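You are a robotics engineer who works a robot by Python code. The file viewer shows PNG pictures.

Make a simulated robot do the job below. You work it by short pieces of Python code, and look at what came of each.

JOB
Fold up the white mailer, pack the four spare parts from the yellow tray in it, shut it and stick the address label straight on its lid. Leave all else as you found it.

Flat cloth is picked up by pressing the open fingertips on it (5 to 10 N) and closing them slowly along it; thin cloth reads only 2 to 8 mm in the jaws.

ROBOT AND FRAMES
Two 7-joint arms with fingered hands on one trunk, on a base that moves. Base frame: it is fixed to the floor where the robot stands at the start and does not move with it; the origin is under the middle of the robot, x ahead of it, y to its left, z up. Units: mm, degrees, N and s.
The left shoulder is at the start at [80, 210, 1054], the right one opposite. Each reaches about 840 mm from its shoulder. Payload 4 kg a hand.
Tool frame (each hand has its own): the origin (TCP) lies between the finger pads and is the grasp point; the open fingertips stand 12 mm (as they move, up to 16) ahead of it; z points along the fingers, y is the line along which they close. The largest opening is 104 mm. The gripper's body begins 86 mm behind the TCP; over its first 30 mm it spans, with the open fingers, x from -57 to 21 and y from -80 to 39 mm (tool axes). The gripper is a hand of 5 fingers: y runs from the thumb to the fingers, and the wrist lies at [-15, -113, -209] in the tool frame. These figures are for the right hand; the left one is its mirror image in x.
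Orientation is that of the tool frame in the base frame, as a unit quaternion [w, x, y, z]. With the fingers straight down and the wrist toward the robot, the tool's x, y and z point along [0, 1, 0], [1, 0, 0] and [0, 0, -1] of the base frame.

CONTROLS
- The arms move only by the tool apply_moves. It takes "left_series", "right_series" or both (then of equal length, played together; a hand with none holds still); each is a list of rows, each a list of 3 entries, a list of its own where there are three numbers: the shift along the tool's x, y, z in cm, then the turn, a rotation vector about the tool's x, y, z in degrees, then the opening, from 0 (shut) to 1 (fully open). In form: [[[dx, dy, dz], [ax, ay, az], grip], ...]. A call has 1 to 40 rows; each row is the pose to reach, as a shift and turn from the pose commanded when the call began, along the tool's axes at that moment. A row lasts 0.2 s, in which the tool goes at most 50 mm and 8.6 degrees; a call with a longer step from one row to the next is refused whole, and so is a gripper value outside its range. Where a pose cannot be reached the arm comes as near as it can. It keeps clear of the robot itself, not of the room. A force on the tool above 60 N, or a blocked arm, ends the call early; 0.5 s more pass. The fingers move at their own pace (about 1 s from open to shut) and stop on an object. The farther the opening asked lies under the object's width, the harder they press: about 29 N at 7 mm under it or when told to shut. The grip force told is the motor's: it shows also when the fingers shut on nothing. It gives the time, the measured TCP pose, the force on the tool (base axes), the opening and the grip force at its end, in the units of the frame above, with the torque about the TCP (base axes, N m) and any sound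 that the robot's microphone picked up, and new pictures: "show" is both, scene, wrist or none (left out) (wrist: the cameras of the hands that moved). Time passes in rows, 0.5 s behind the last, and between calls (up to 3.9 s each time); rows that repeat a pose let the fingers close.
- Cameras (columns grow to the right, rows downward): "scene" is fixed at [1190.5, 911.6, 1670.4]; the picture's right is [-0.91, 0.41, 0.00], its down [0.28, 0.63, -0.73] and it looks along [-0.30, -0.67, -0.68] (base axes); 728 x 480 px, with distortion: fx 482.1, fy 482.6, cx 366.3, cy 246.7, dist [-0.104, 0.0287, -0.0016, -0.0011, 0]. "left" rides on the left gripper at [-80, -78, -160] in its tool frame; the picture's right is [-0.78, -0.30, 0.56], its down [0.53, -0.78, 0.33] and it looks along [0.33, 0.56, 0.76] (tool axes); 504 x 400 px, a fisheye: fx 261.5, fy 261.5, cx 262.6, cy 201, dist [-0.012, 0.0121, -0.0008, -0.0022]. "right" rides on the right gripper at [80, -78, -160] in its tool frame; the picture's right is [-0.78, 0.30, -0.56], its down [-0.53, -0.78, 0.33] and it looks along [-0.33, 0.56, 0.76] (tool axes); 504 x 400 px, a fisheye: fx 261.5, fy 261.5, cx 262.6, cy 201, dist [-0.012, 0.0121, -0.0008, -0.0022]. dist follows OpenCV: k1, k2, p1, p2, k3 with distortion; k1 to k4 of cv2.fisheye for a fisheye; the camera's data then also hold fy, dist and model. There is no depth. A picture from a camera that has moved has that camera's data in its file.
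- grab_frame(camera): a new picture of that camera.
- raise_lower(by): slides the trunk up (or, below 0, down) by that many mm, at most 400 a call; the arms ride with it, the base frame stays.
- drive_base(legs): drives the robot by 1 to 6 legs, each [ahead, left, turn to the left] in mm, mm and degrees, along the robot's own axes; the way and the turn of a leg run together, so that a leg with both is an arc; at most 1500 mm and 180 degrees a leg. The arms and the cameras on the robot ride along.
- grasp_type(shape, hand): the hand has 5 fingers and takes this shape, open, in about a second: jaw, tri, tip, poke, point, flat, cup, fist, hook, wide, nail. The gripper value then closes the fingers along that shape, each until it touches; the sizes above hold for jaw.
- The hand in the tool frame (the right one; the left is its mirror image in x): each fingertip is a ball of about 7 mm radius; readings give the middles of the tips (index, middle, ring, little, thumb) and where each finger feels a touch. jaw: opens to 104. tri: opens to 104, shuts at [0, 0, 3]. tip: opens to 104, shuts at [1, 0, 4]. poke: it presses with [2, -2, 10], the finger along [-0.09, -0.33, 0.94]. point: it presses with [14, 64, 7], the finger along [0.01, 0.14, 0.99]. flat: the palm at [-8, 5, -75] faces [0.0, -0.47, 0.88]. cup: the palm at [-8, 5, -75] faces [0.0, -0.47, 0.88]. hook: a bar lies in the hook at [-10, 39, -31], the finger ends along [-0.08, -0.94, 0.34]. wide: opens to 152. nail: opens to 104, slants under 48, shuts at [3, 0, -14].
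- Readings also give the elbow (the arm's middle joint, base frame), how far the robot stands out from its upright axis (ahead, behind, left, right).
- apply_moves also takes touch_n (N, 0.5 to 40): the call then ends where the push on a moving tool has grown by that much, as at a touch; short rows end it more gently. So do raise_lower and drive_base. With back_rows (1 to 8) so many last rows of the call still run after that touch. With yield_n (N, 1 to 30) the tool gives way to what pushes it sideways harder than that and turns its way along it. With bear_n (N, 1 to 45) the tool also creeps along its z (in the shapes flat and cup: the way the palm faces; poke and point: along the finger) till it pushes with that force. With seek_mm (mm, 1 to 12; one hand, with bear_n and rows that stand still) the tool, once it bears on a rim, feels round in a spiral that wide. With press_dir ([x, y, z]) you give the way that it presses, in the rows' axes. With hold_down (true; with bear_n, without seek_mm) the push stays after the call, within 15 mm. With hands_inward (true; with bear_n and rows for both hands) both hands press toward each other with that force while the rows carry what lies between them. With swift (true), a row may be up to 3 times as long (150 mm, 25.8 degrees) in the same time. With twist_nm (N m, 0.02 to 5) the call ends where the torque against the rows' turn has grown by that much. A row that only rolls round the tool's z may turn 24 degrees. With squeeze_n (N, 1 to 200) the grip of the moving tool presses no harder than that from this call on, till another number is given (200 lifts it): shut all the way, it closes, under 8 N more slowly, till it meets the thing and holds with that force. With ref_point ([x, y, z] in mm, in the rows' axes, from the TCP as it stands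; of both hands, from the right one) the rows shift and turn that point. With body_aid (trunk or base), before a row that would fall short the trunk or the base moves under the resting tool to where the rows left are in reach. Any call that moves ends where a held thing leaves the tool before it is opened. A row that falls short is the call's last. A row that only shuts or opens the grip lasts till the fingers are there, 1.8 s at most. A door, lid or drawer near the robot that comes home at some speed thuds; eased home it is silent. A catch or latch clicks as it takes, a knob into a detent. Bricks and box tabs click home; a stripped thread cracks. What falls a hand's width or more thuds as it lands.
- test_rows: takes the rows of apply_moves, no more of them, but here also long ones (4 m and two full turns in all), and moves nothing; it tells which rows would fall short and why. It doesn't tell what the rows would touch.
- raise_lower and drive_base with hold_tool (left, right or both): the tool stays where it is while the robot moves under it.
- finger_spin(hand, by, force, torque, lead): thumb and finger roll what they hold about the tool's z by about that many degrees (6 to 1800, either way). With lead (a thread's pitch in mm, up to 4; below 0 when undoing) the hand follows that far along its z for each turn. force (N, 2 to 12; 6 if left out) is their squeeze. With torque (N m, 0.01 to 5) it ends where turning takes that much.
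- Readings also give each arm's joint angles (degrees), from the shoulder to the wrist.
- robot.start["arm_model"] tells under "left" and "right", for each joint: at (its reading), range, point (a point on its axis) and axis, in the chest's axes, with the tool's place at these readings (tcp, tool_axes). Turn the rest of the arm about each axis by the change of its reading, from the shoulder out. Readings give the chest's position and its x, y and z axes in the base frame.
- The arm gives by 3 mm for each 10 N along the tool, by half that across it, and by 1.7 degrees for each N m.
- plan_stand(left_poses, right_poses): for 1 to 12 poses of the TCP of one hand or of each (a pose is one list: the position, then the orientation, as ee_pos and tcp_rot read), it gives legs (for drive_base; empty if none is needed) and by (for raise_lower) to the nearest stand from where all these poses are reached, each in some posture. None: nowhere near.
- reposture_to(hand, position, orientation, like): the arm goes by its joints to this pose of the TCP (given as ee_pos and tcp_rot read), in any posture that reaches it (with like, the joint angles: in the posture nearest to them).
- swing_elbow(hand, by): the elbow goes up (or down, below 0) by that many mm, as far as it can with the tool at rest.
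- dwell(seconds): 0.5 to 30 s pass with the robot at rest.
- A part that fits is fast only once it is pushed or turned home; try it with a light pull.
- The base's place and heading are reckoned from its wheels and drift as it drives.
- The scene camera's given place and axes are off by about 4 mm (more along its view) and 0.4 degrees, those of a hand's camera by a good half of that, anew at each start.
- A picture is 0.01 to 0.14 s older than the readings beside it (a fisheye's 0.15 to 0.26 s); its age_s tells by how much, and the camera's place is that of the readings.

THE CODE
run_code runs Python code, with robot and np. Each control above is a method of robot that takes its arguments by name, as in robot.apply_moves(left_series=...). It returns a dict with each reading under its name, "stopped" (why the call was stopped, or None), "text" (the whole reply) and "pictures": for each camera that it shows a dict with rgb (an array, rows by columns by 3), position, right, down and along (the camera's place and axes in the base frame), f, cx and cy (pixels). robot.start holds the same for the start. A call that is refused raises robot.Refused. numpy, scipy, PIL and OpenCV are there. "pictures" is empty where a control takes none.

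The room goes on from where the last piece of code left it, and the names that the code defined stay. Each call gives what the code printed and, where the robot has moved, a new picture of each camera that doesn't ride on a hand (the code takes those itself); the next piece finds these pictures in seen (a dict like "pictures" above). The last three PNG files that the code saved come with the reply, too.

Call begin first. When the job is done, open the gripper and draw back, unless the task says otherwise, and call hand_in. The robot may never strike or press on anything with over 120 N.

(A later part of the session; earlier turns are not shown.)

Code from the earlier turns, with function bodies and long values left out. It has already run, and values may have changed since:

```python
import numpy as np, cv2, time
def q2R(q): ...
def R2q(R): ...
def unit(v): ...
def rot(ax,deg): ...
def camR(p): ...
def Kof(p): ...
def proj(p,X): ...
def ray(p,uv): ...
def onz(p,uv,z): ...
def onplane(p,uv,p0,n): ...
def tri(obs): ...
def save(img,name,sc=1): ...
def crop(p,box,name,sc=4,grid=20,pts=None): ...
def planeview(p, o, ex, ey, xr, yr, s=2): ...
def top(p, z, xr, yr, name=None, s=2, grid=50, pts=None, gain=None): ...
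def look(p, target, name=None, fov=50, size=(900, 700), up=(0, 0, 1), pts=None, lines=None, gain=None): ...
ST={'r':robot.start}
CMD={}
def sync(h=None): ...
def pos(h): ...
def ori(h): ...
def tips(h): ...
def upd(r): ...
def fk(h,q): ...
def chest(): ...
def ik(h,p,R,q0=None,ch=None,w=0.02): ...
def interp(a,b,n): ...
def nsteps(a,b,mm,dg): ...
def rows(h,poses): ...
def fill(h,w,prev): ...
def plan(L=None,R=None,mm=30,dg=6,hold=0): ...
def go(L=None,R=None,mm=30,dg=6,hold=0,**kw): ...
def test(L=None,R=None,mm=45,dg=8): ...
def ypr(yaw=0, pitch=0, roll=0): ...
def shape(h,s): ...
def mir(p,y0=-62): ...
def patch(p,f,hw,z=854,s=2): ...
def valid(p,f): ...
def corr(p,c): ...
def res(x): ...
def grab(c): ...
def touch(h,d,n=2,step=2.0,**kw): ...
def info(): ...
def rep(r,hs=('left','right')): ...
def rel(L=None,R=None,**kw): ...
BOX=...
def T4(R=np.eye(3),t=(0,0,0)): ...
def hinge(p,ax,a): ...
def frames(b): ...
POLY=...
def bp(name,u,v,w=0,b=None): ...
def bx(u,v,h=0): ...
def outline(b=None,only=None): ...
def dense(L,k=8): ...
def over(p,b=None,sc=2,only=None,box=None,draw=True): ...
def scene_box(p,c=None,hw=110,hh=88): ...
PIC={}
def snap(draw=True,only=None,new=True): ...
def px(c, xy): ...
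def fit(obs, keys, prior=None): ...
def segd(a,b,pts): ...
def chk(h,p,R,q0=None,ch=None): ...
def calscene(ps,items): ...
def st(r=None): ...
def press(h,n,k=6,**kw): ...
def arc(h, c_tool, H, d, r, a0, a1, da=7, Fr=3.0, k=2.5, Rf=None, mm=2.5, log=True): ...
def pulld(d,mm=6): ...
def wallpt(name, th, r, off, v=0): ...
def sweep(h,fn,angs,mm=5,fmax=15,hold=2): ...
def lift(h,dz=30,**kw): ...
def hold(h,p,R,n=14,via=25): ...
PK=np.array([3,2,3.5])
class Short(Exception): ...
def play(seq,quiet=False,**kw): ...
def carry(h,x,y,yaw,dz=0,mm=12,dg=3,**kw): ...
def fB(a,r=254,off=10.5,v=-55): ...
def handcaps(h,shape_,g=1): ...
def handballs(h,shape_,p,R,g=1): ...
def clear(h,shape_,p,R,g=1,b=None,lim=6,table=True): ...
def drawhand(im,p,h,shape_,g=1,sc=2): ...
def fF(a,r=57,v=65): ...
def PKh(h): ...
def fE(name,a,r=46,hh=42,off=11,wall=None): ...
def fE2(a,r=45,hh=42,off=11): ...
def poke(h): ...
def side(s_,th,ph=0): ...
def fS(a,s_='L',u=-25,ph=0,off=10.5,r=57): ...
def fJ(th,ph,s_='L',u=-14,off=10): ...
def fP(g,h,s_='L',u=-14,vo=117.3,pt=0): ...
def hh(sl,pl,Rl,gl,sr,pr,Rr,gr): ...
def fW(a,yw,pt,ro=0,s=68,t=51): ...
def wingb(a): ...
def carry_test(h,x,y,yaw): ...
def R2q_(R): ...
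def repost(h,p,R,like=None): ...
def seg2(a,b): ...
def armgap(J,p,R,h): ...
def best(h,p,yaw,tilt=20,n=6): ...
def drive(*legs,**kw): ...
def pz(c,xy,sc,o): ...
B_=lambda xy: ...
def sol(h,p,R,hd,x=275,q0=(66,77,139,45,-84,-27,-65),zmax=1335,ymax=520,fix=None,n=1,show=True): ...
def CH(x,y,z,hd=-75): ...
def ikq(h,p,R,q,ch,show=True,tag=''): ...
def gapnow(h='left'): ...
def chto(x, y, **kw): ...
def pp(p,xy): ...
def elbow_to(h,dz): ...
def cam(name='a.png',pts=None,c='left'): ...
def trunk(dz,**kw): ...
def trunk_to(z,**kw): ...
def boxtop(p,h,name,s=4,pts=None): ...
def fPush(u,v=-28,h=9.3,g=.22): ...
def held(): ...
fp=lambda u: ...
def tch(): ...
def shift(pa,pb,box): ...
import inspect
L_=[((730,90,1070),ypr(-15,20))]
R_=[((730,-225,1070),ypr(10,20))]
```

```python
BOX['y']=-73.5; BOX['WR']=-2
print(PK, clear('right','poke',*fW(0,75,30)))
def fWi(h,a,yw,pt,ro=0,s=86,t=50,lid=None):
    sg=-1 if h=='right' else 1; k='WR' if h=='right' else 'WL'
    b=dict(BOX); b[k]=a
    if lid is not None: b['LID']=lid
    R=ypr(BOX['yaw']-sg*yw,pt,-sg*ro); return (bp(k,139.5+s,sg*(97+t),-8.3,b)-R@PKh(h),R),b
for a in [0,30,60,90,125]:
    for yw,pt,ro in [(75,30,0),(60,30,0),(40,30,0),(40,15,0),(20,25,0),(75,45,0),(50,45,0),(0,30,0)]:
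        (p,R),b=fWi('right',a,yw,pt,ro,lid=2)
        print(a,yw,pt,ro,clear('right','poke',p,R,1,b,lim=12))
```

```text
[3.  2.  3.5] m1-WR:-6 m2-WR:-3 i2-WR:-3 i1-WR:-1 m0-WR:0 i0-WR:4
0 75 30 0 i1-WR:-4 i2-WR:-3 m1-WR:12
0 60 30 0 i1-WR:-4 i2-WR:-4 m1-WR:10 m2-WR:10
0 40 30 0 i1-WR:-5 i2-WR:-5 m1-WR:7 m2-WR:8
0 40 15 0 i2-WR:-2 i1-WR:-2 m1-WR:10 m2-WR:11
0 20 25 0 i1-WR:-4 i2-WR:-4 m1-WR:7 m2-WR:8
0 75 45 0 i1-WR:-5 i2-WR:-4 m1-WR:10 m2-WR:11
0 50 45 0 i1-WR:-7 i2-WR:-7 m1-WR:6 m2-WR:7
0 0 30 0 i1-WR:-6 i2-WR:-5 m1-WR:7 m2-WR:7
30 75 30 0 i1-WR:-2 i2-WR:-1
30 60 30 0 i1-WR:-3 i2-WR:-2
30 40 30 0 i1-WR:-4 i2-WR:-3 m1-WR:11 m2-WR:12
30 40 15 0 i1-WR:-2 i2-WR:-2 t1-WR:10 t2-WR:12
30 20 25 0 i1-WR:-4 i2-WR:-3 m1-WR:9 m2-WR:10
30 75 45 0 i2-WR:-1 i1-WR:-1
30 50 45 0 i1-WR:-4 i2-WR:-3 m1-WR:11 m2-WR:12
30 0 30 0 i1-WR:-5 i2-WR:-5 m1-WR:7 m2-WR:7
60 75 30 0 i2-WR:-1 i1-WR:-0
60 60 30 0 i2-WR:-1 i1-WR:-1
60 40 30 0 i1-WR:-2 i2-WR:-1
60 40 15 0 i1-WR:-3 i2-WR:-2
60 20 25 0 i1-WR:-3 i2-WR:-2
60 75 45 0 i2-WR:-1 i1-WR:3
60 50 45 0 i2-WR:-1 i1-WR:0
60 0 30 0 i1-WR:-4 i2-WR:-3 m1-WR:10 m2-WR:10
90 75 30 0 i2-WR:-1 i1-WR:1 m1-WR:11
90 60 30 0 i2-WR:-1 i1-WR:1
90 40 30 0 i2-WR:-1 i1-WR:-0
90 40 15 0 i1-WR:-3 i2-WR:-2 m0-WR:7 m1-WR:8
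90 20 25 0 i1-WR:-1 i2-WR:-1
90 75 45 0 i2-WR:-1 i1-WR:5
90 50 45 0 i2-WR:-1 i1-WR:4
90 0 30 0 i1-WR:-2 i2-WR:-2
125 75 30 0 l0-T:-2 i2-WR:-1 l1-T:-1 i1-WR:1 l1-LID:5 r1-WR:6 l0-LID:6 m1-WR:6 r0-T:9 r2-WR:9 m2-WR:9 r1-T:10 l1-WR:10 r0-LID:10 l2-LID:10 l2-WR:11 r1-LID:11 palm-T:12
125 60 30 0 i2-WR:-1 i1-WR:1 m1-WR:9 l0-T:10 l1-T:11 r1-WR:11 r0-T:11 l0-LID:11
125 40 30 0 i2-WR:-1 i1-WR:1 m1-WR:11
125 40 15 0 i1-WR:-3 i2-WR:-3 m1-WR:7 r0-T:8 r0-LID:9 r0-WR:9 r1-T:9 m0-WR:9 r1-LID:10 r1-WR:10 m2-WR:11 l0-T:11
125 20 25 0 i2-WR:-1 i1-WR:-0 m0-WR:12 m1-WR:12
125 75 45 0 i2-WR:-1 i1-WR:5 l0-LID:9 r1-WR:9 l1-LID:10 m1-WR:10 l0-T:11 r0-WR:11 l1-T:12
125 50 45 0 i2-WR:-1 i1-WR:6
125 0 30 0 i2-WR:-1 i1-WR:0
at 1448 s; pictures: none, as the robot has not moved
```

```python
poke('left'); poke('right')
def holdpose(h,u=-10,yw=50,pt=15,v=106):
    sg=-1 if h=='right' else 1
    R=ypr(BOX['yaw']-sg*yw,pt); return bx(u,sg*v,82)-R@PKh(h),R
def wpath(h,a,lid=None,t=50):
    f=np.clip(a/125,0,1); return fWi(h,a,75-30*f,32+5*f,0,t=t,lid=lid)[0]
pH,RH=holdpose('left'); print(clear('left','poke',pH,RH,1,None,lim=20))
for a in [-15,0,60,90,125]:
    p,R=wpath('right',a); print(a,p.round(),hh('poke',pH,RH,1,'poke',p,R,1))
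pre=wpath('right',-20); 
side=(pre[0]+[0,-55,0],pre[1])
print(clear('right','poke',*pre,1,None,lim=20),'|',clear('right','poke',*side,1,None,lim=20))
t=test(L=[(pH+[0,0,60],RH),(pH,RH)]); t=test(R=[((790,-310,1040),pre[1]),side,pre]+[wpath('right',a) for a in range(0,130,15)])
```

```text
i2-PL:-2 i2-SL:1 i2-IL:2 i2-FL:12 i1-PL:16 i1-SL:18 i1-IL:18
-15 [ 901. -226. 1011.] m0-i2:245
0 [ 888. -229. 1012.] m0-i2:245
60 [ 841. -209. 1017.] palm-i2:217
90 [ 831. -185. 1018.] palm-i2:191
125 [ 836. -155. 1018.] palm-i2:162
t1-WR:7 t2-WR:7 i1-WR:10 i2-WR:11 i0-WR:17 | 
every row is in reach
left fingertips at the last pose, as now bent (base frame): [[802.0, 35.0, 935.0], [801.0, 55.0, 982.0], [811.0, 69.0, 989.0], [818.0, 79.0, 995.0], [790.0, 44.0, 977.0]]
every row is in reach
right fingertips at the last pose, as now bent (base frame): [[835.0, -156.0, 1017.0], [818.0, -187.0, 1055.0], [823.0, -204.0, 1059.0], [827.0, -216.0, 1063.0], [810.0, -174.0, 1050.0]]
at 1459 s; pictures: scene
```

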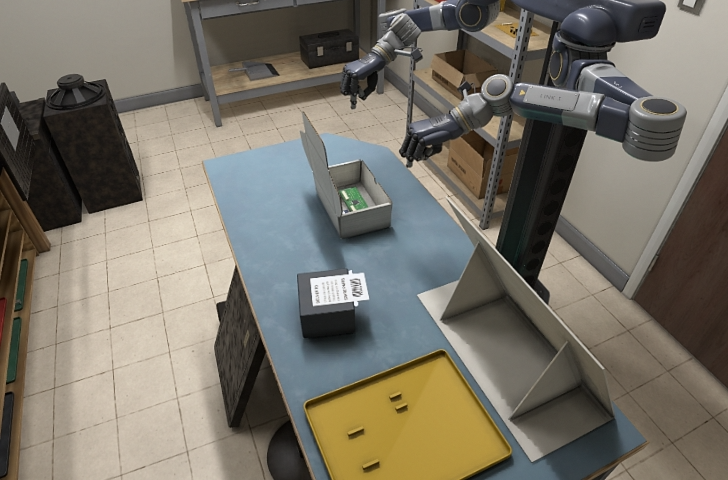

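```python
r=go(L=[(pH+[0,0,60],RH)],R=[((790,-310,1040),pre[1])],mm=25); gapnow('left')
r=go(L=[(pH+[0,0,20],RH)],R=[(side[0]+[5,0,0],side[1])],mm=20); gapnow('left')
r=go(R=[pre],mm=15,hold=2); snap()
```

```text
t=1463.4 L p=[802.8, 37.3, 997.4] F=[0.9, -0.1, 0.7] open=0.1 gf=0.0
R p=[791.7, -311.8, 1042.2] F=[-0.2, 0.2, -0.3] open=0.0 gf=0.0
left TCP [802.8  37.3 997.4] q [ 56.  66. -83.  91.  85. -48. -24.] elbow [ 482.  363. 1127.] gap 84 chest [ 245.  -73. 1250.]
t=1465.9 L p=[804.5, 37.3, 957.4] F=[-0.4, 0.4, -0.1] open=0.1 gf=0.2
R p=[908.6, -279.8, 1009.7] F=[-0.4, -0.4, 0.0] open=0.0 gf=0.0
left TCP [804.5  37.3 957.4] q [ 56.  61. -86.  88.  83. -45. -29.] elbow [ 473.  355. 1105.] gap 72 chest [ 245.  -73. 1251.]
t=1467.8 R p=[903.7, -226.0, 1010.8] F=[0.26, 0.07, -0.11]m open=0.0 gf=0.1
at 1468 s; pictures: scene, a.png, b.png, c.png
```

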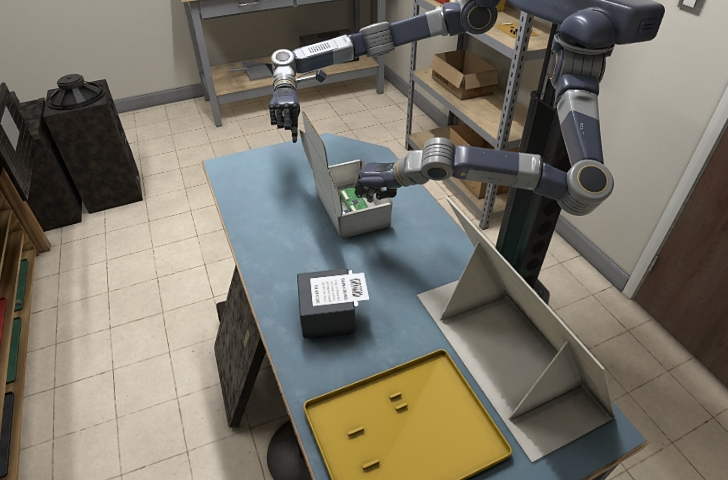

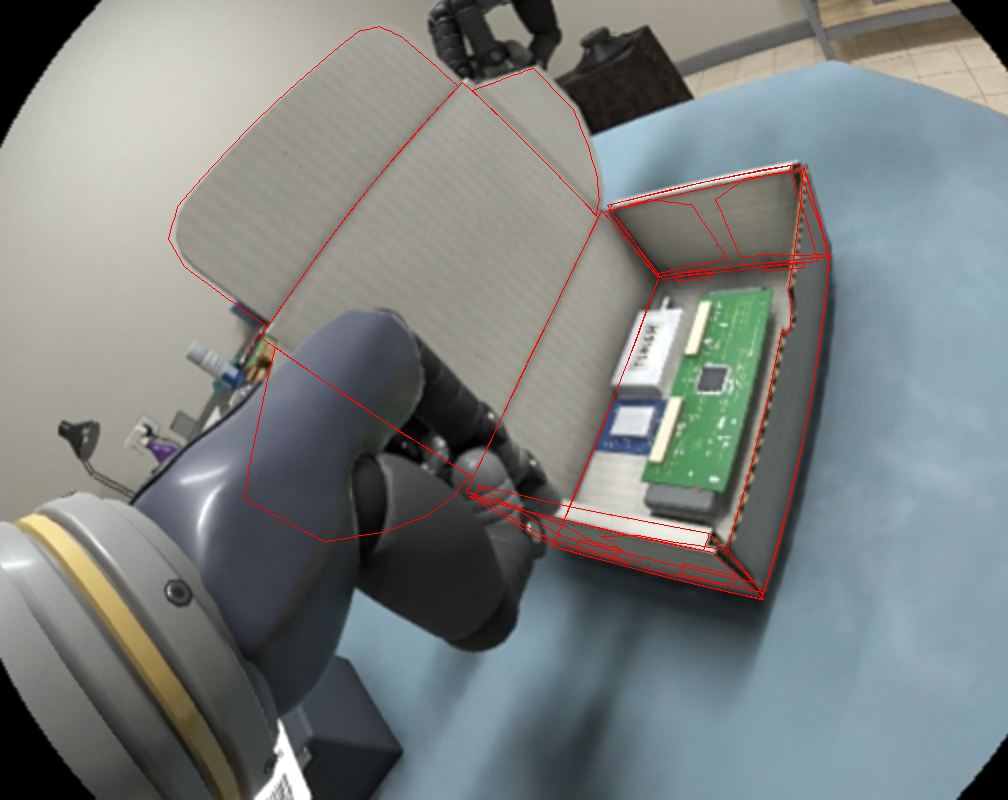

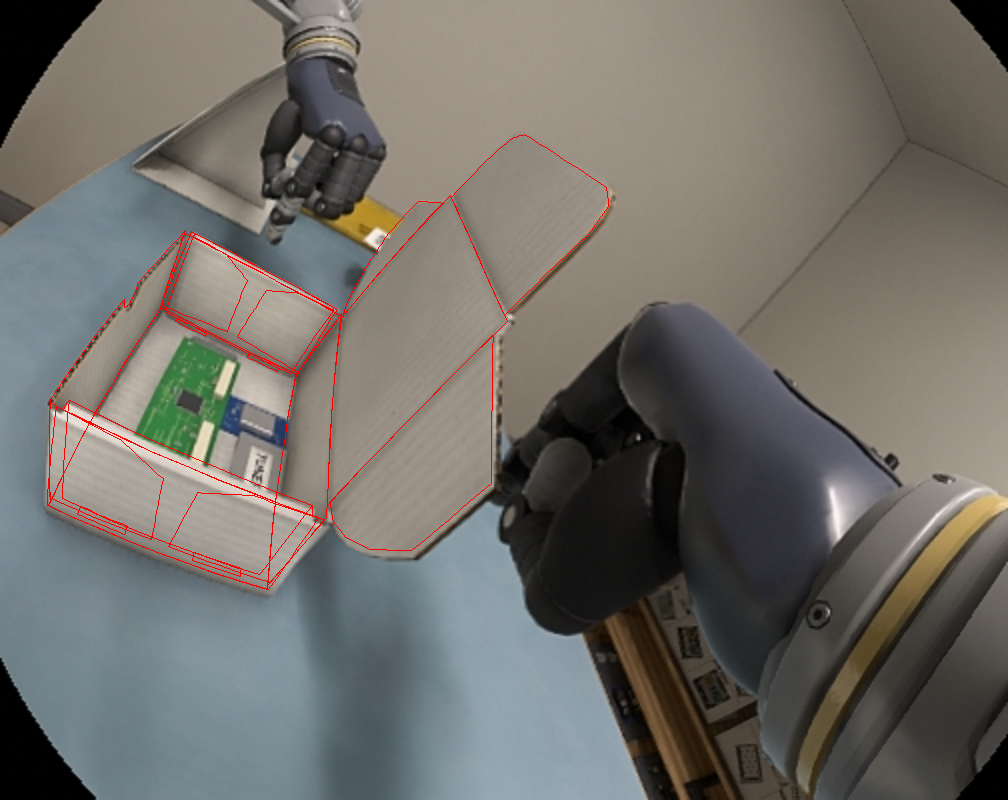

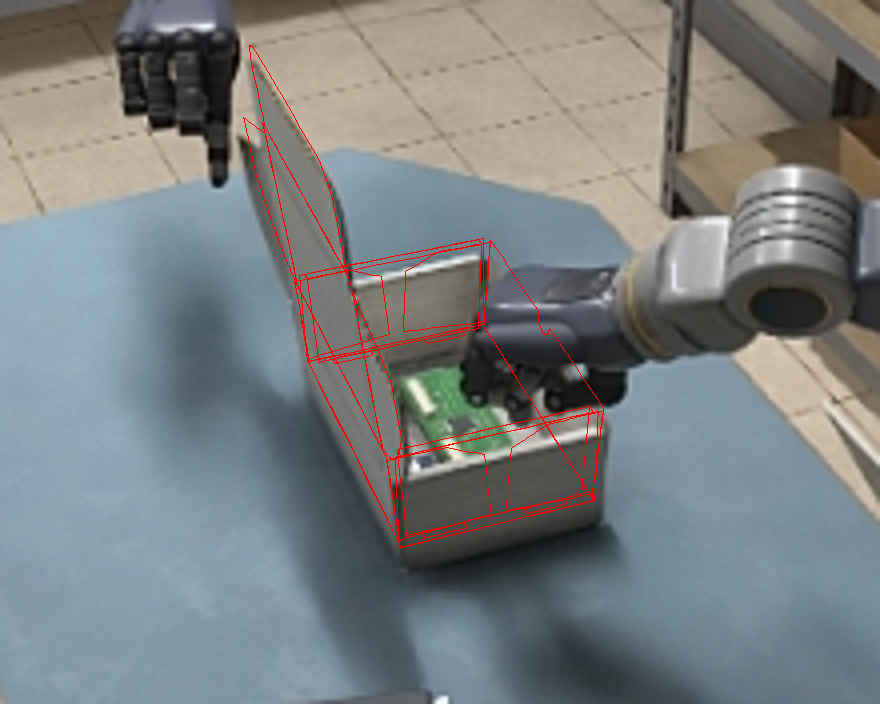

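```python
pH,RH=holdpose('left',v=105)
r=hold('left',pH,RH,18,via=15); gapnow('left')
ok=sweep('right',lambda a:wpath('right',a),[-5,10,25,40,55,70],mm=6,fmax=5)
snap()
```

```text
t=1470.9 L p=[803.0, 34.9, 933.6] F=[-1.32, 0.37, 13.36]m open=0.1 gf=0.2
  left_still pressing with: 18
  left_touch: [[-5.2, 3.0, 10.2], None, None, None, None]
left TCP [803.   34.9 933.6] q [ 57.  58. -87.  86.  83. -42. -32.] elbow [ 466.  349. 1093.] gap 68 chest [ 243.  -73. 1252.]
a -5 F [-0.  -0.2 -0.1] |F| 0.3 e [0.8 0.2 1.3] [] | o [-1.66, 0.56, 17.03] 
a 10 F [0.1 0.  0.1] |F| 0.1 e [-0.4 -0.  -0.2] [] | o [-5.76, 3.5, 17.58] 
a 25 F [ 0.5 -0.3 -0.3] |F| 0.6 e [-0.8  0.1  0.6] [(0, [9.2, 7.9, -17.3])] | o [-6.17, 3.95, 16.92] 
a 40 F [ 1.2 -0.3 -0.4] |F| 1.3 e [-0.1 -0.4  0.2] [(0, [10.0, 7.1, -13.7])] | o [-5.9, 4.09, 16.75] 
a 55 F [ 0.7 -0.7 -0.4] |F| 1.1 e [ 0. -1.  0.] [(0, [10.2, 5.3, -12.6])] | o [-6.17, 4.01, 17.01] 
a 70 F [ 1.2 -1.8 -0.2] |F| 2.2 e [ 0.5 -1.4  1.7] [(0, [6.4, 5.1, 4.9])] | o [-5.6, 3.75, 17.31]
at 1480 s; pictures: scene, a.png, b.png, c.png
```

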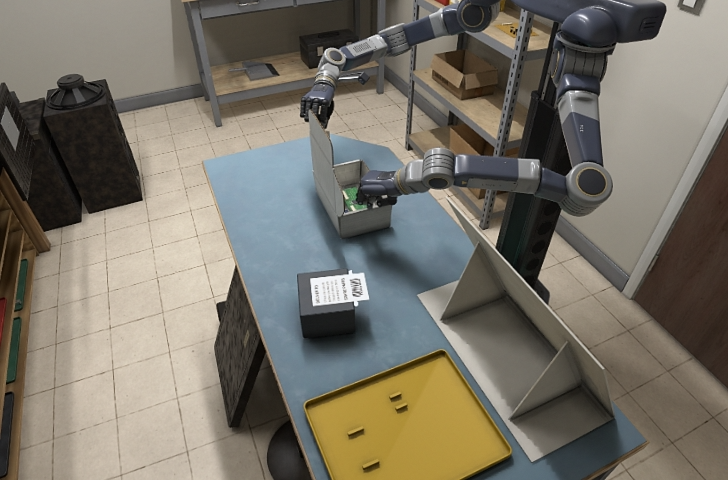

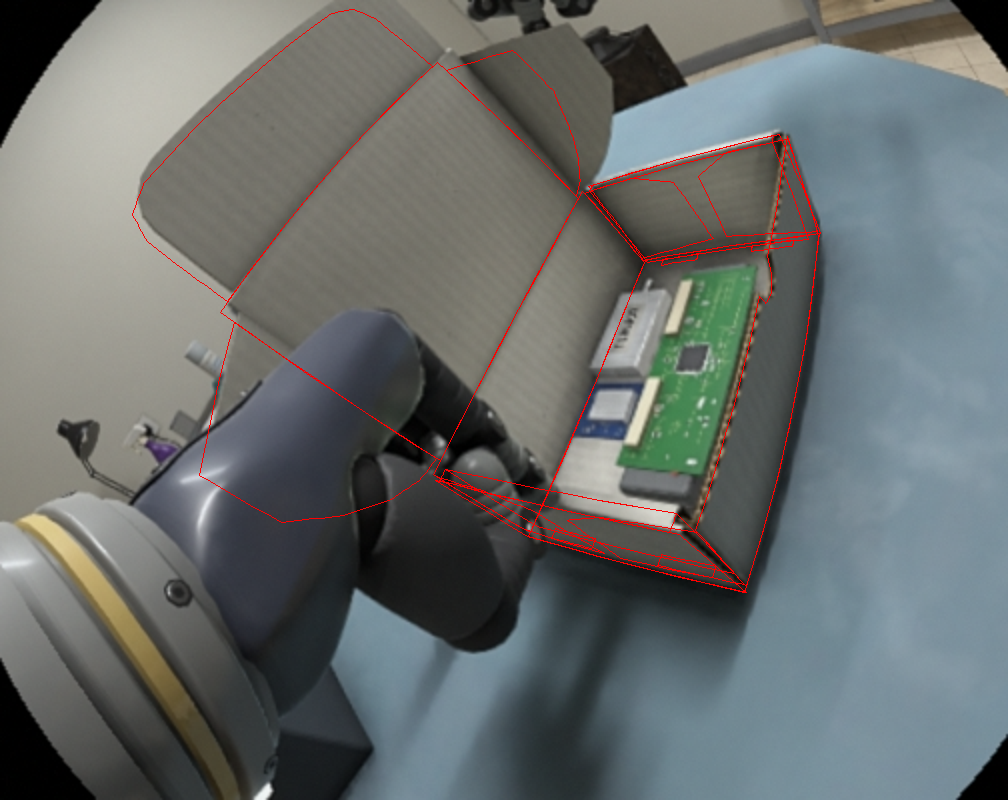

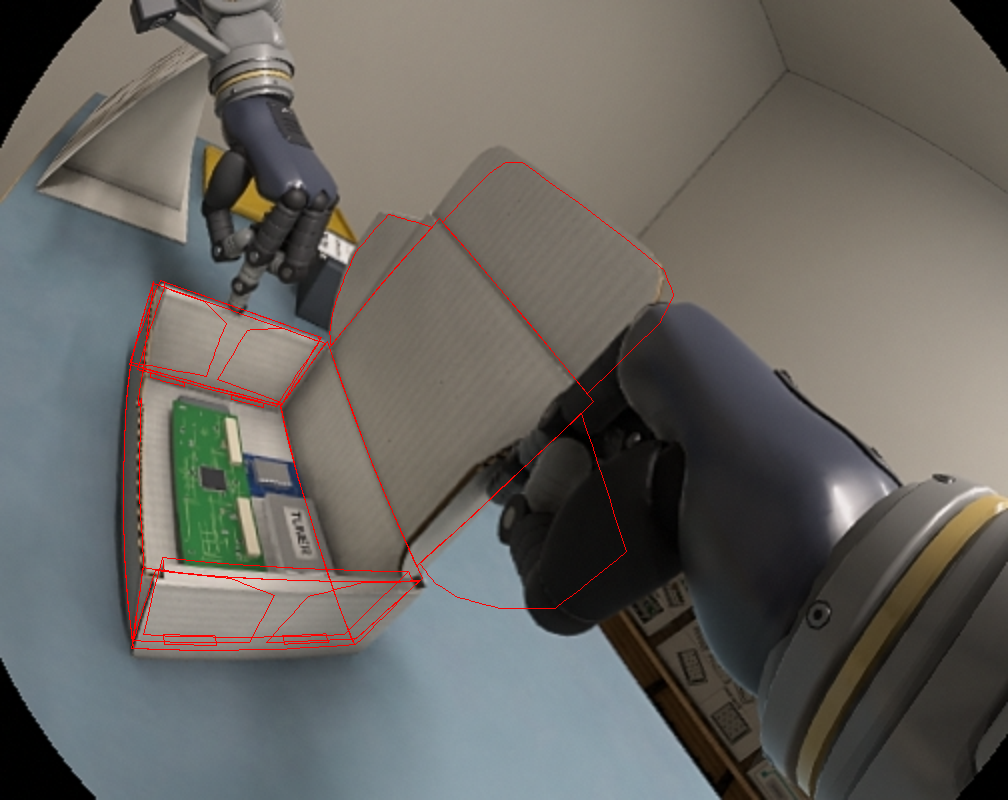

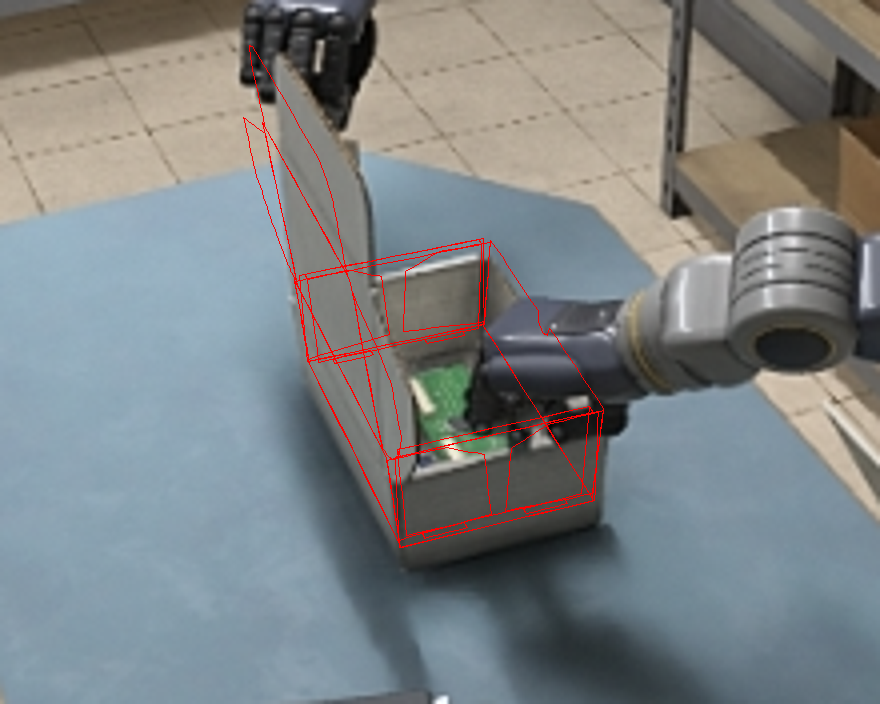

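```python
ok=sweep('right',lambda a:wpath('right',a,lid=-1,t=47),[85,100,112,122],mm=5,fmax=6)
cam('a.png',c='left')
PA=PIC['left']; over(PA,dict(BOX,WR=122)).save('a.png')
ok=sweep('right',lambda a:wpath('right',a,lid=-1,t=47),[105,90,75,60],mm=5,fmax=6)
PIC['left']=grab('left'); PIC['right']=grab('right')
over(PIC['left'],dict(BOX,WR=90)).save('b.png'); over(PIC['right'],dict(BOX,WR=90)).save('c.png')
```

```text
a 85 F [ 0.8 -1.4 -0.2] |F| 1.6 e [-0.7 -1.2  1.2] [(0, [4.8, 2.3, 10.8])] | o [-5.93, 3.92, 17.36] 
a 100 F [ 0.3 -1.7 -0.1] |F| 1.7 e [-0.5 -1.2  0.8] [(0, [5.1, 4.7, 10.7])] | o [-5.64, 4.33, 17.03] 
a 112 F [-0.5 -2.   0.2] |F| 2.0 e [-0.8  0.6  0.3] [(0, [4.7, 9.2, 4.5])] | o [-5.6, 4.06, 17.02] 
a 122 F [-0.6 -1.8  0.3] |F| 1.9 e [ 0.4 -0.5  0.2] [(0, [5.3, 3.5, 10.0])] | o [-5.64, 4.22, 16.78] 
a 105 F [-0.1 -0.8 -0.1] |F| 0.8 e [0.7 0.4 0.2] [(0, [5.3, 11.0, 5.1])] | o [-5.83, 4.17, 17.18] 
a 90 F [-0.1 -0.3 -0.2] |F| 0.4 e [0.2 0.1 0.8] [(0, [4.9, 3.3, 11.0])] | o [-5.37, 3.96, 16.79] 
a 75 F [0.2 0.1 0. ] |F| 0.2 e [-0.7 -0.1  0.2] [] | o [-5.48, 3.71, 17.14] 
a 60 F [ 0.5 -0.  -0.5] |F| 0.7 e [ 0.   0.3 -0. ] [] | o [-5.56, 3.84, 16.94]
at 1490 s; pictures: scene, a.png, b.png, c.png
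```

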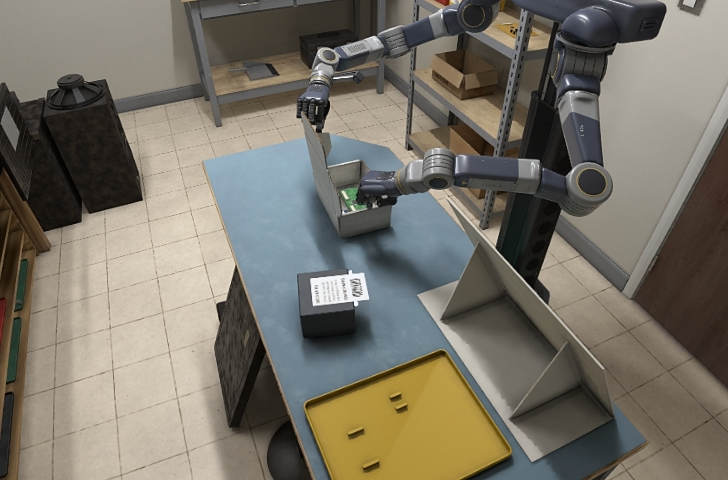

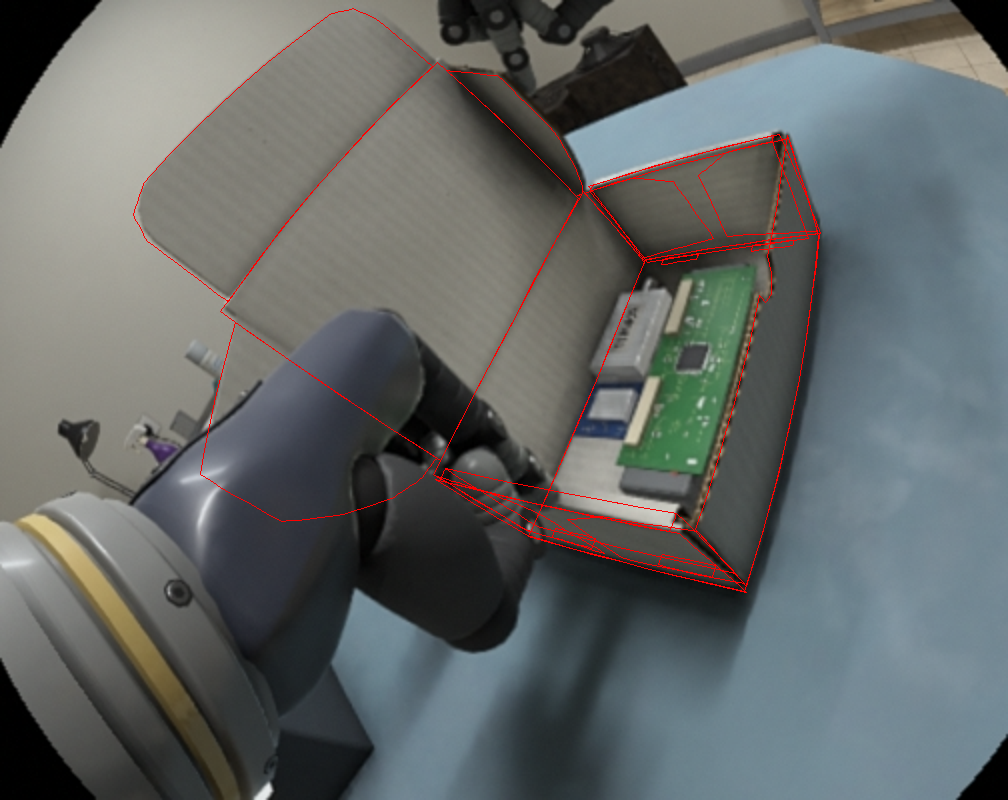

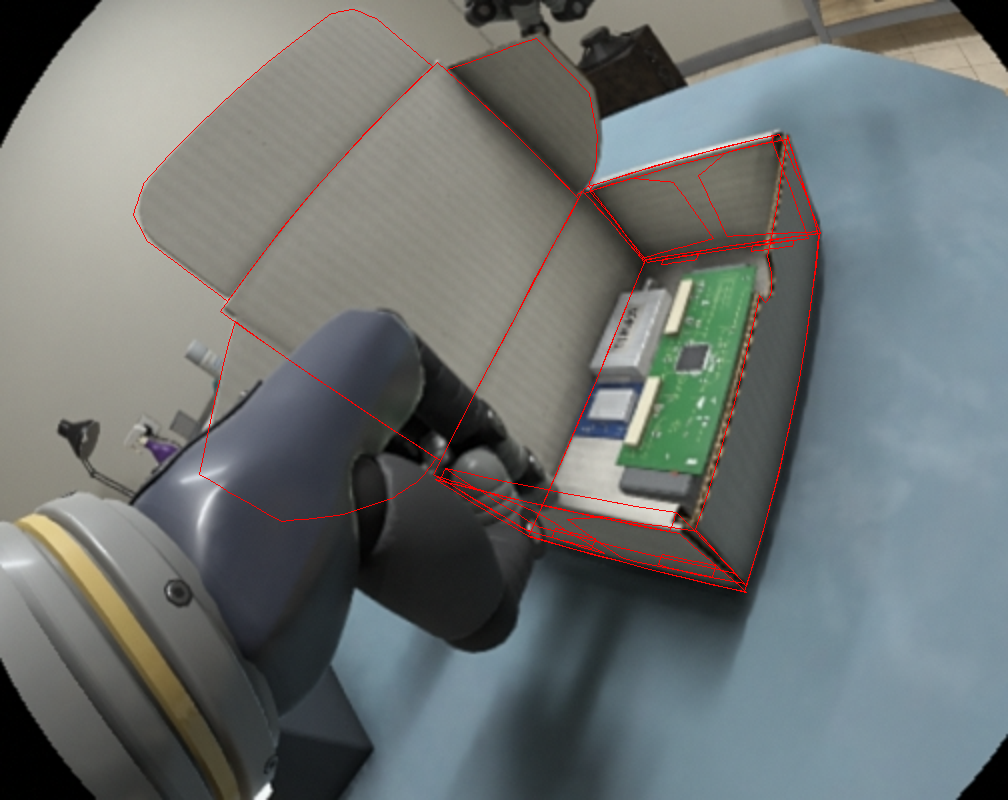

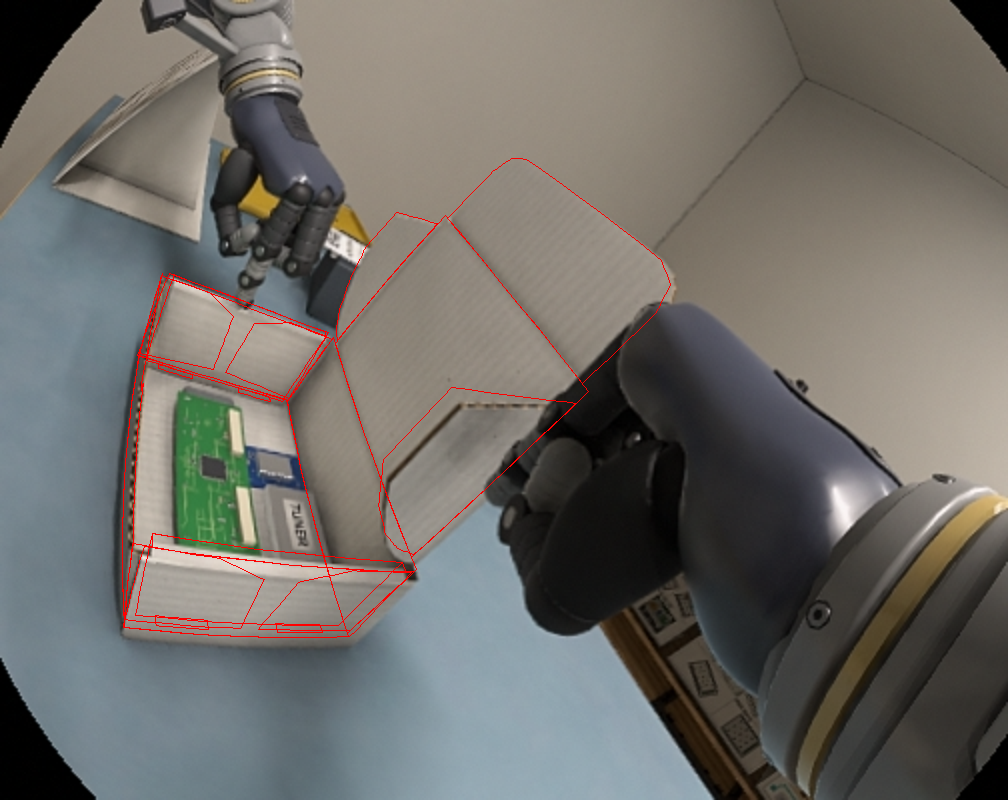

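```python
def wpath2(h,a):
    f=np.clip(a/125,0,1.1); return fWi(h,a,75-32*f,32+6*f,0,t=47,lid=-1)[0]
print(clear('right','poke',*wpath2('right',131),1,dict(BOX,WR=131),lim=12))
ok=sweep('right',lambda a:wpath2('right',a),[80,100,120,131],mm=5,fmax=6)
r=robot.dwell(seconds=1.5); upd(r)
ok=sweep('right',lambda a:wpath2('right',a),[105,80,60],mm=6,fmax=6)
PIC['left']=grab('left'); PIC['right']=grab('right')
over(PIC['left'],dict(BOX,WR=95)).save('b.png'); over(PIC['right'],dict(BOX,WR=95)).save('c.png')
```

```text
i2-WR:-0 i1-WR:5
a 80 F [ 0.  -0.3 -0.2] |F| 0.3 e [0.2 0.4 1.5] [] | o [-5.63, 3.66, 16.67] 
a 100 F [ 0.  -0.7  0. ] |F| 0.7 e [ 0.5 -0.8 -0.4] [(0, [4.1, 4.3, 11.1])] | o [-5.23, 4.09, 16.69] 
a 120 F [-0.2 -0.8 -0.2] |F| 0.9 e [-0.6 -0.5  1. ] [(0, [5.5, 2.2, 11.0])] | o [-5.4, 3.29, 17.16] 
a 131 F [-0.7 -1.6 -0.3] |F| 1.8 e [-0.1 -0.5 -0.2] [(0, [4.7, 3.8, 11.6])] | o [-5.65, 3.07, 18.67] 
a 105 F [-0.2 -0.3 -0.3] |F| 0.4 e [-0.6 -0.1 -0.8] [] | o [-5.11, 3.03, 18.51] 
a 80 F [-0.7  0.2 -0. ] |F| 0.7 e [-0.4  0.3 -0.2] [] | o [-4.69, 2.95, 18.64] 
a 60 F [ 0.1 -0.3  0.4] |F| 0.5 e [-0.8  1.8 -0.8] [] | o [-4.8, 2.82, 18.75]
at 1502 s; pictures: scene, b.png, c.png
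```

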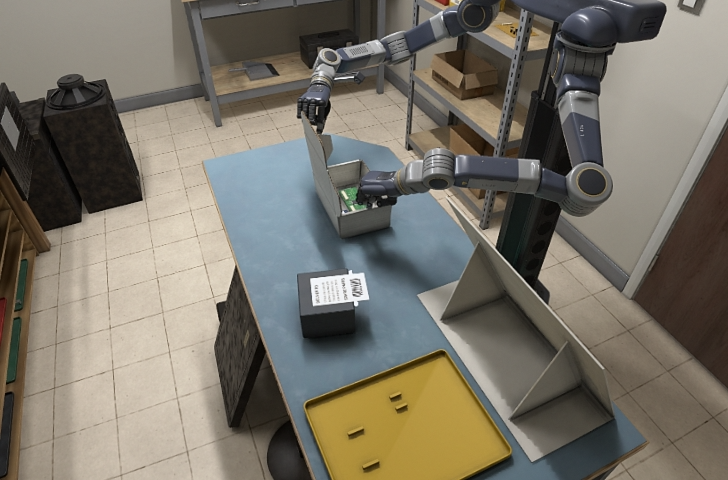

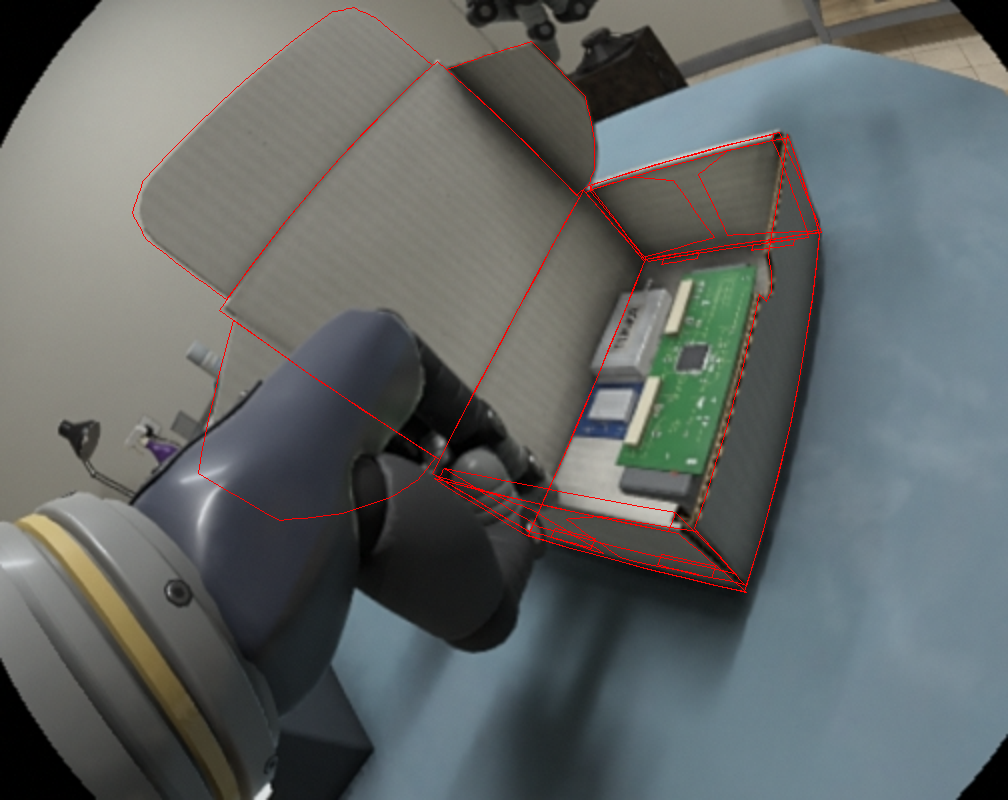

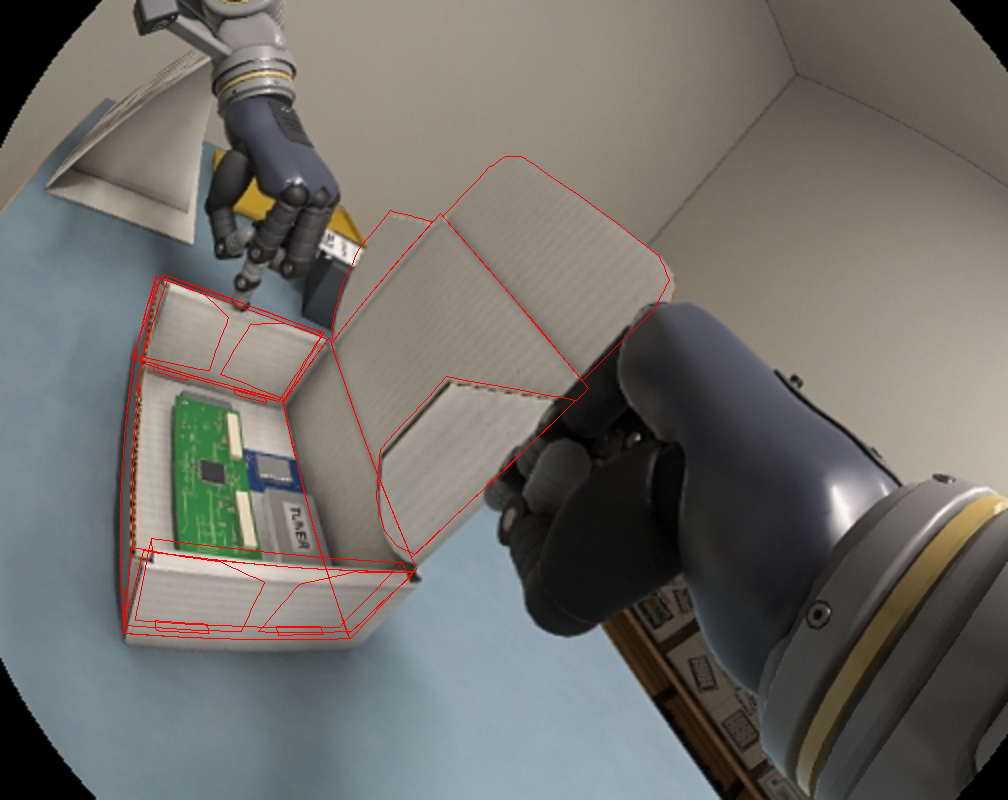

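```python
BOX['WR']=95
r=go(L=[(CMD['left'][0]+[0,0,30],)],mm=10,quiet=True)
r=go(L=[(CMD['left'][0]+[-10,40,60],)],R=[(CMD['right'][0]+[-30,-30,0],)],mm=20)
r=trunk_to(1310,hold_tool='both'); gapnow('left')
def wpathL(a,lid=-1,t=48):
    f=np.clip(a/125,0,1.1); return fWi('left',a,55-17*f,25+13*f,0,t=t,lid=lid)[0]
q=ST['r']['left_joint angles']; ch=chest()
preL=wpathL(-24); sideL=(preL[0]+[5,55,0],preL[1])
print(clear('left','poke',*preL,1,None,lim=20),'|',clear('left','poke',*sideL,1,None,lim=20))
for tag,(p,R) in [('side',sideL),('pre',preL)]+[(a,wpathL(a)) for a in (0,45,90,131)]:
    q=ikq('left',p,R,q,ch,tag=str(tag))
    if not isinstance(tag,str): print('   ',clear('left','poke',p,R,1,dict(BOX,WL=tag),lim=12))
pH2,RH2=holdpose('right',u=-18,v=107); print(clear('right','poke',pH2,RH2,1,None,lim=25)); print(hh('poke',*wpathL(131),1,'poke',pH2,RH2,1))
t=test(L=[((800,150,1040),preL[1]),sideL,preL]+[wpathL(a) for a in range(0,135,15)])
```

```text
t=1505.0 L p=[793.2, 75.1, 1014.4] F=[0.5, -0.1, -1.2] open=0.1 gf=0.2
R p=[813.2, -238.3, 1016.8] F=[-1.4, -0.3, 0.1] open=0.0 gf=0.1
left TCP [ 793.1   74.1 1014. ] q [ 63.  60. -85.  90.  87. -48. -35.] elbow [ 447.  369. 1158.] gap 68 chest [ 246.  -71. 1308.]
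t1-WL:-6 t2-WL:-3 i1-WL:13 i2-WL:13 i0-WL:18 m1-WL:19 m2-WL:20 | 
side [ 926.  117. 1011.] q [ 39.  63. -62.  41. 112. -60. -78.] err 0.0 0.0 elbow [ 537.  302. 1162.] gap -5
pre [ 921.   62. 1011.] q [ 37.  61. -65.  48. 109. -54. -71.] err 0.0 0.0 elbow [ 538.  293. 1154.] gap 13
0 [ 902.   71. 1013.] q [ 42.  59. -66.  54. 107. -54. -69.] err 0.0 0.0 elbow [ 521.  307. 1147.] gap 9
    i1-WL:-6 i2-WL:-5 m1-WL:8 m2-WL:9
45 [ 865.   65. 1016.] q [ 53.  51. -71.  72. 100. -45. -60.] err 0.0 0.0 elbow [ 466.  322. 1114.] gap 13
    i1-WL:-4 i2-WL:-3
90 [ 843.   35. 1017.] q [ 59.  43. -76.  84.  88. -35. -50.] err 0.0 0.0 elbow [ 431.  312. 1086.] gap 56
    i2-WL:-1 i1-WL:1
131 [ 847.    1. 1017.] q [ 56.  36. -76.  87.  74. -26. -40.] err 0.0 0.0 elbow [ 423.  286. 1064.] gap 97
    i2-WL:-0 i1-WL:5
i2-PR:-2 i2-SR:1 i2-IR:3 m0-WR:8 i2-FR:9 m1-WR:10 r0-WR:13 r1-WR:14 i1-PR:16 palm-WR:16 i1-SR:18 i1-IR:18 i0-WR:22 i1-WR:25
i2-palm:163
every row is in reach
left fingertips at the last pose, as now bent (base frame): [[842.0, 7.0, 1014.0], [826.0, 38.0, 1052.0], [831.0, 55.0, 1056.0], [835.0, 68.0, 1061.0], [819.0, 24.0, 1047.0]]
at 1507 s; pictures: scene
```

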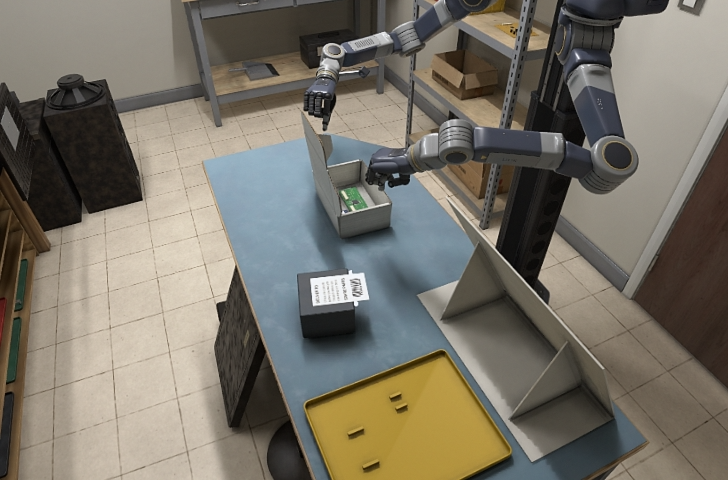

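```python
r=elbow_to('left',80); gapnow('left')
q0=ST['r']['left_joint angles']; ch=chest()
for yw,pt in [(45,10),(35,10),(25,10),(35,0),(45,0),(25,20)]:
    print('==',yw,pt)
    pre_=fWi('left',-24,yw,pt,0,t=48,lid=-1)[0]
    q=ikq('left',pre_[0]+[0,45,0],pre_[1],q0,ch,tag='side'); print('   ',clear('left','poke',*pre_,1,None,lim=16))
    for a in (0,45):
        (p,R),b=fWi('left',a,yw,pt,0,t=48,lid=-1); q=ikq('left',p,R,q,ch,tag=str(a)); print('   ',clear('left','poke',p,R,1,b,lim=12))
```

```text
left TCP [ 793.    74.1 1014. ] q [  62.   74. -100.   89.  103.  -33.  -38.] elbow [ 465.  391. 1235.] gap 69 chest [ 246.  -73. 1312.]
== 45 10
side [ 920.  107. 1012.] q [ 41.  76. -90.  52. 113. -45. -49.] err 0.0 0.0 elbow [ 552.  326. 1239.] gap 57
    t1-WL:-2 t2-WL:1 i2-WL:16
0 [ 902.   70. 1013.] q [ 41.  77. -94.  61. 109. -39. -40.] err 0.0 0.0 elbow [ 552.  329. 1247.] gap 73
    i2-WL:-2 i1-WL:-2 m1-WL:10 m2-WL:11 t1-WL:12
45 [ 865.   64. 1017.] q [ 47.  79. -99.  72. 105. -35. -31.] err 0.0 0.0 elbow [ 533.  351. 1259.] gap 83
    i1-WL:-3 i2-WL:-3 t1-WL:10 i0-WL:10 t2-WL:12
== 35 10
side [ 920.  107. 1012.] q [ 43.  79. -97.  60. 105. -34. -29.] err 0.0 0.0 elbow [ 546.  337. 1256.] gap 66
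    t1-WL:-2 t2-WL:0 i2-WL:15
0 [ 901.   70. 1013.] q [  42.   82. -102.   68.   99.  -30.  -16.] err 0.0 0.0 elbow [ 551.  336. 1272.] gap 87
    i2-WL:-2 i1-WL:-1 m1-WL:10 m2-WL:10
45 [ 865.   64. 1017.] q [  47.   85. -106.   79.   91.  -26.   -5.] err 0.0 0.0 elbow [ 537.  353. 1290.] gap 99
    i1-WL:-3 i2-WL:-2 t1-WL:9 i0-WL:11 t2-WL:11
== 25 10
side [ 919.  107. 1012.] q [  44.   82. -102.   67.   88.  -28.   -2.] err 0.0 0.0 elbow [ 546.  341. 1273.] gap 77
    t1-WL:-2 t2-WL:0 i2-WL:15
0 [ 901.   70. 1013.] q [  42.   83. -104.   73.   76.  -28.   14.] err 0.0 0.0 elbow [ 552.  336. 1278.] gap 100
    i2-WL:-2 i1-WL:-1 m1-WL:9 m2-WL:9
45 [ 864.   64. 1017.] q [  47.   82. -104.   83.   65.  -31.   25.] err 0.0 0.0 elbow [ 534.  353. 1275.] gap 113
    i1-WL:-2 i2-WL:-2 t1-WL:8 t2-WL:11 i0-WL:11
== 35 0
side [ 920.  107. 1012.] q [ 36.  83. -99.  54. 105. -44. -25.] err 0.0 0.0 elbow [ 572.  312. 1281.] gap 96
    t1-WL:0 t2-WL:3 i2-WL:15
0 [ 902.   70. 1014.] q [  36.   85. -103.   61.  101.  -40.  -14.] err 0.0 0.0 elbow [ 575.  310. 1293.] gap 114
    i2-WL:-2 i1-WL:1 m1-WL:11 m2-WL:12
45 [ 865.   64. 1017.] q [  40.   88. -106.   73.   96.  -37.   -4.] err 0.0 0.0 elbow [ 561.  329. 1309.] gap 124
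    i1-WL:-2 i2-WL:-2 i0-WL:7 t1-WL:9 t2-WL:11
== 45 0
side [ 921.  106. 1012.] q [ 34.  81. -94.  47. 111. -51. -42.] err 0.0 0.0 elbow [ 577.  303. 1268.] gap 89
    t1-WL:2 t2-WL:4 i2-WL:16
0 [ 902.   70. 1014.] q [ 35.  83. -97.  55. 107. -47. -33.] err 0.0 0.0 elbow [ 577.  305. 1276.] gap 104
    i2-WL:-2 i1-WL:1 t1-WL:11 m1-WL:12
45 [ 866.   64. 1017.] q [  40.   85. -101.   68.  104.  -43.  -24.] err 0.0 0.0 elbow [ 561.  328. 1288.] gap 112
    i1-WL:-3 i2-WL:-3 i0-WL:6 t1-WL:10 m0-WL:10 m1-WL:11
== 25 20
side [ 918.  107. 1011.] q [ 50.  71. -95.  72.  77. -22.  -4.] err 0.0 0.0 elbow [ 513.  355. 1218.] gap 50
    t1-WL:-1 t2-WL:-0 i1-WL:14 m1-WL:14 i2-WL:14 m2-WL:14
0 [ 900.   71. 1013.] q [ 50.  67. -92.  78.  59. -27.  11.] err 0.0 0.0 elbow [ 510.  347. 1196.] gap 77
    i1-WL:-4 i2-WL:-3 m1-WL:7 m2-WL:8
45 [ 864.   64. 1016.] q [ 55.  63. -92.  88.  49. -32.  17.] err 0.0 0.0 elbow [ 484.  356. 1178.] gap 97
    i1-WL:-3 i2-WL:-3 t1-WL:9 t2-WL:10 m1-WL:11 m2-WL:12
at 1508 s; pictures: scene
```

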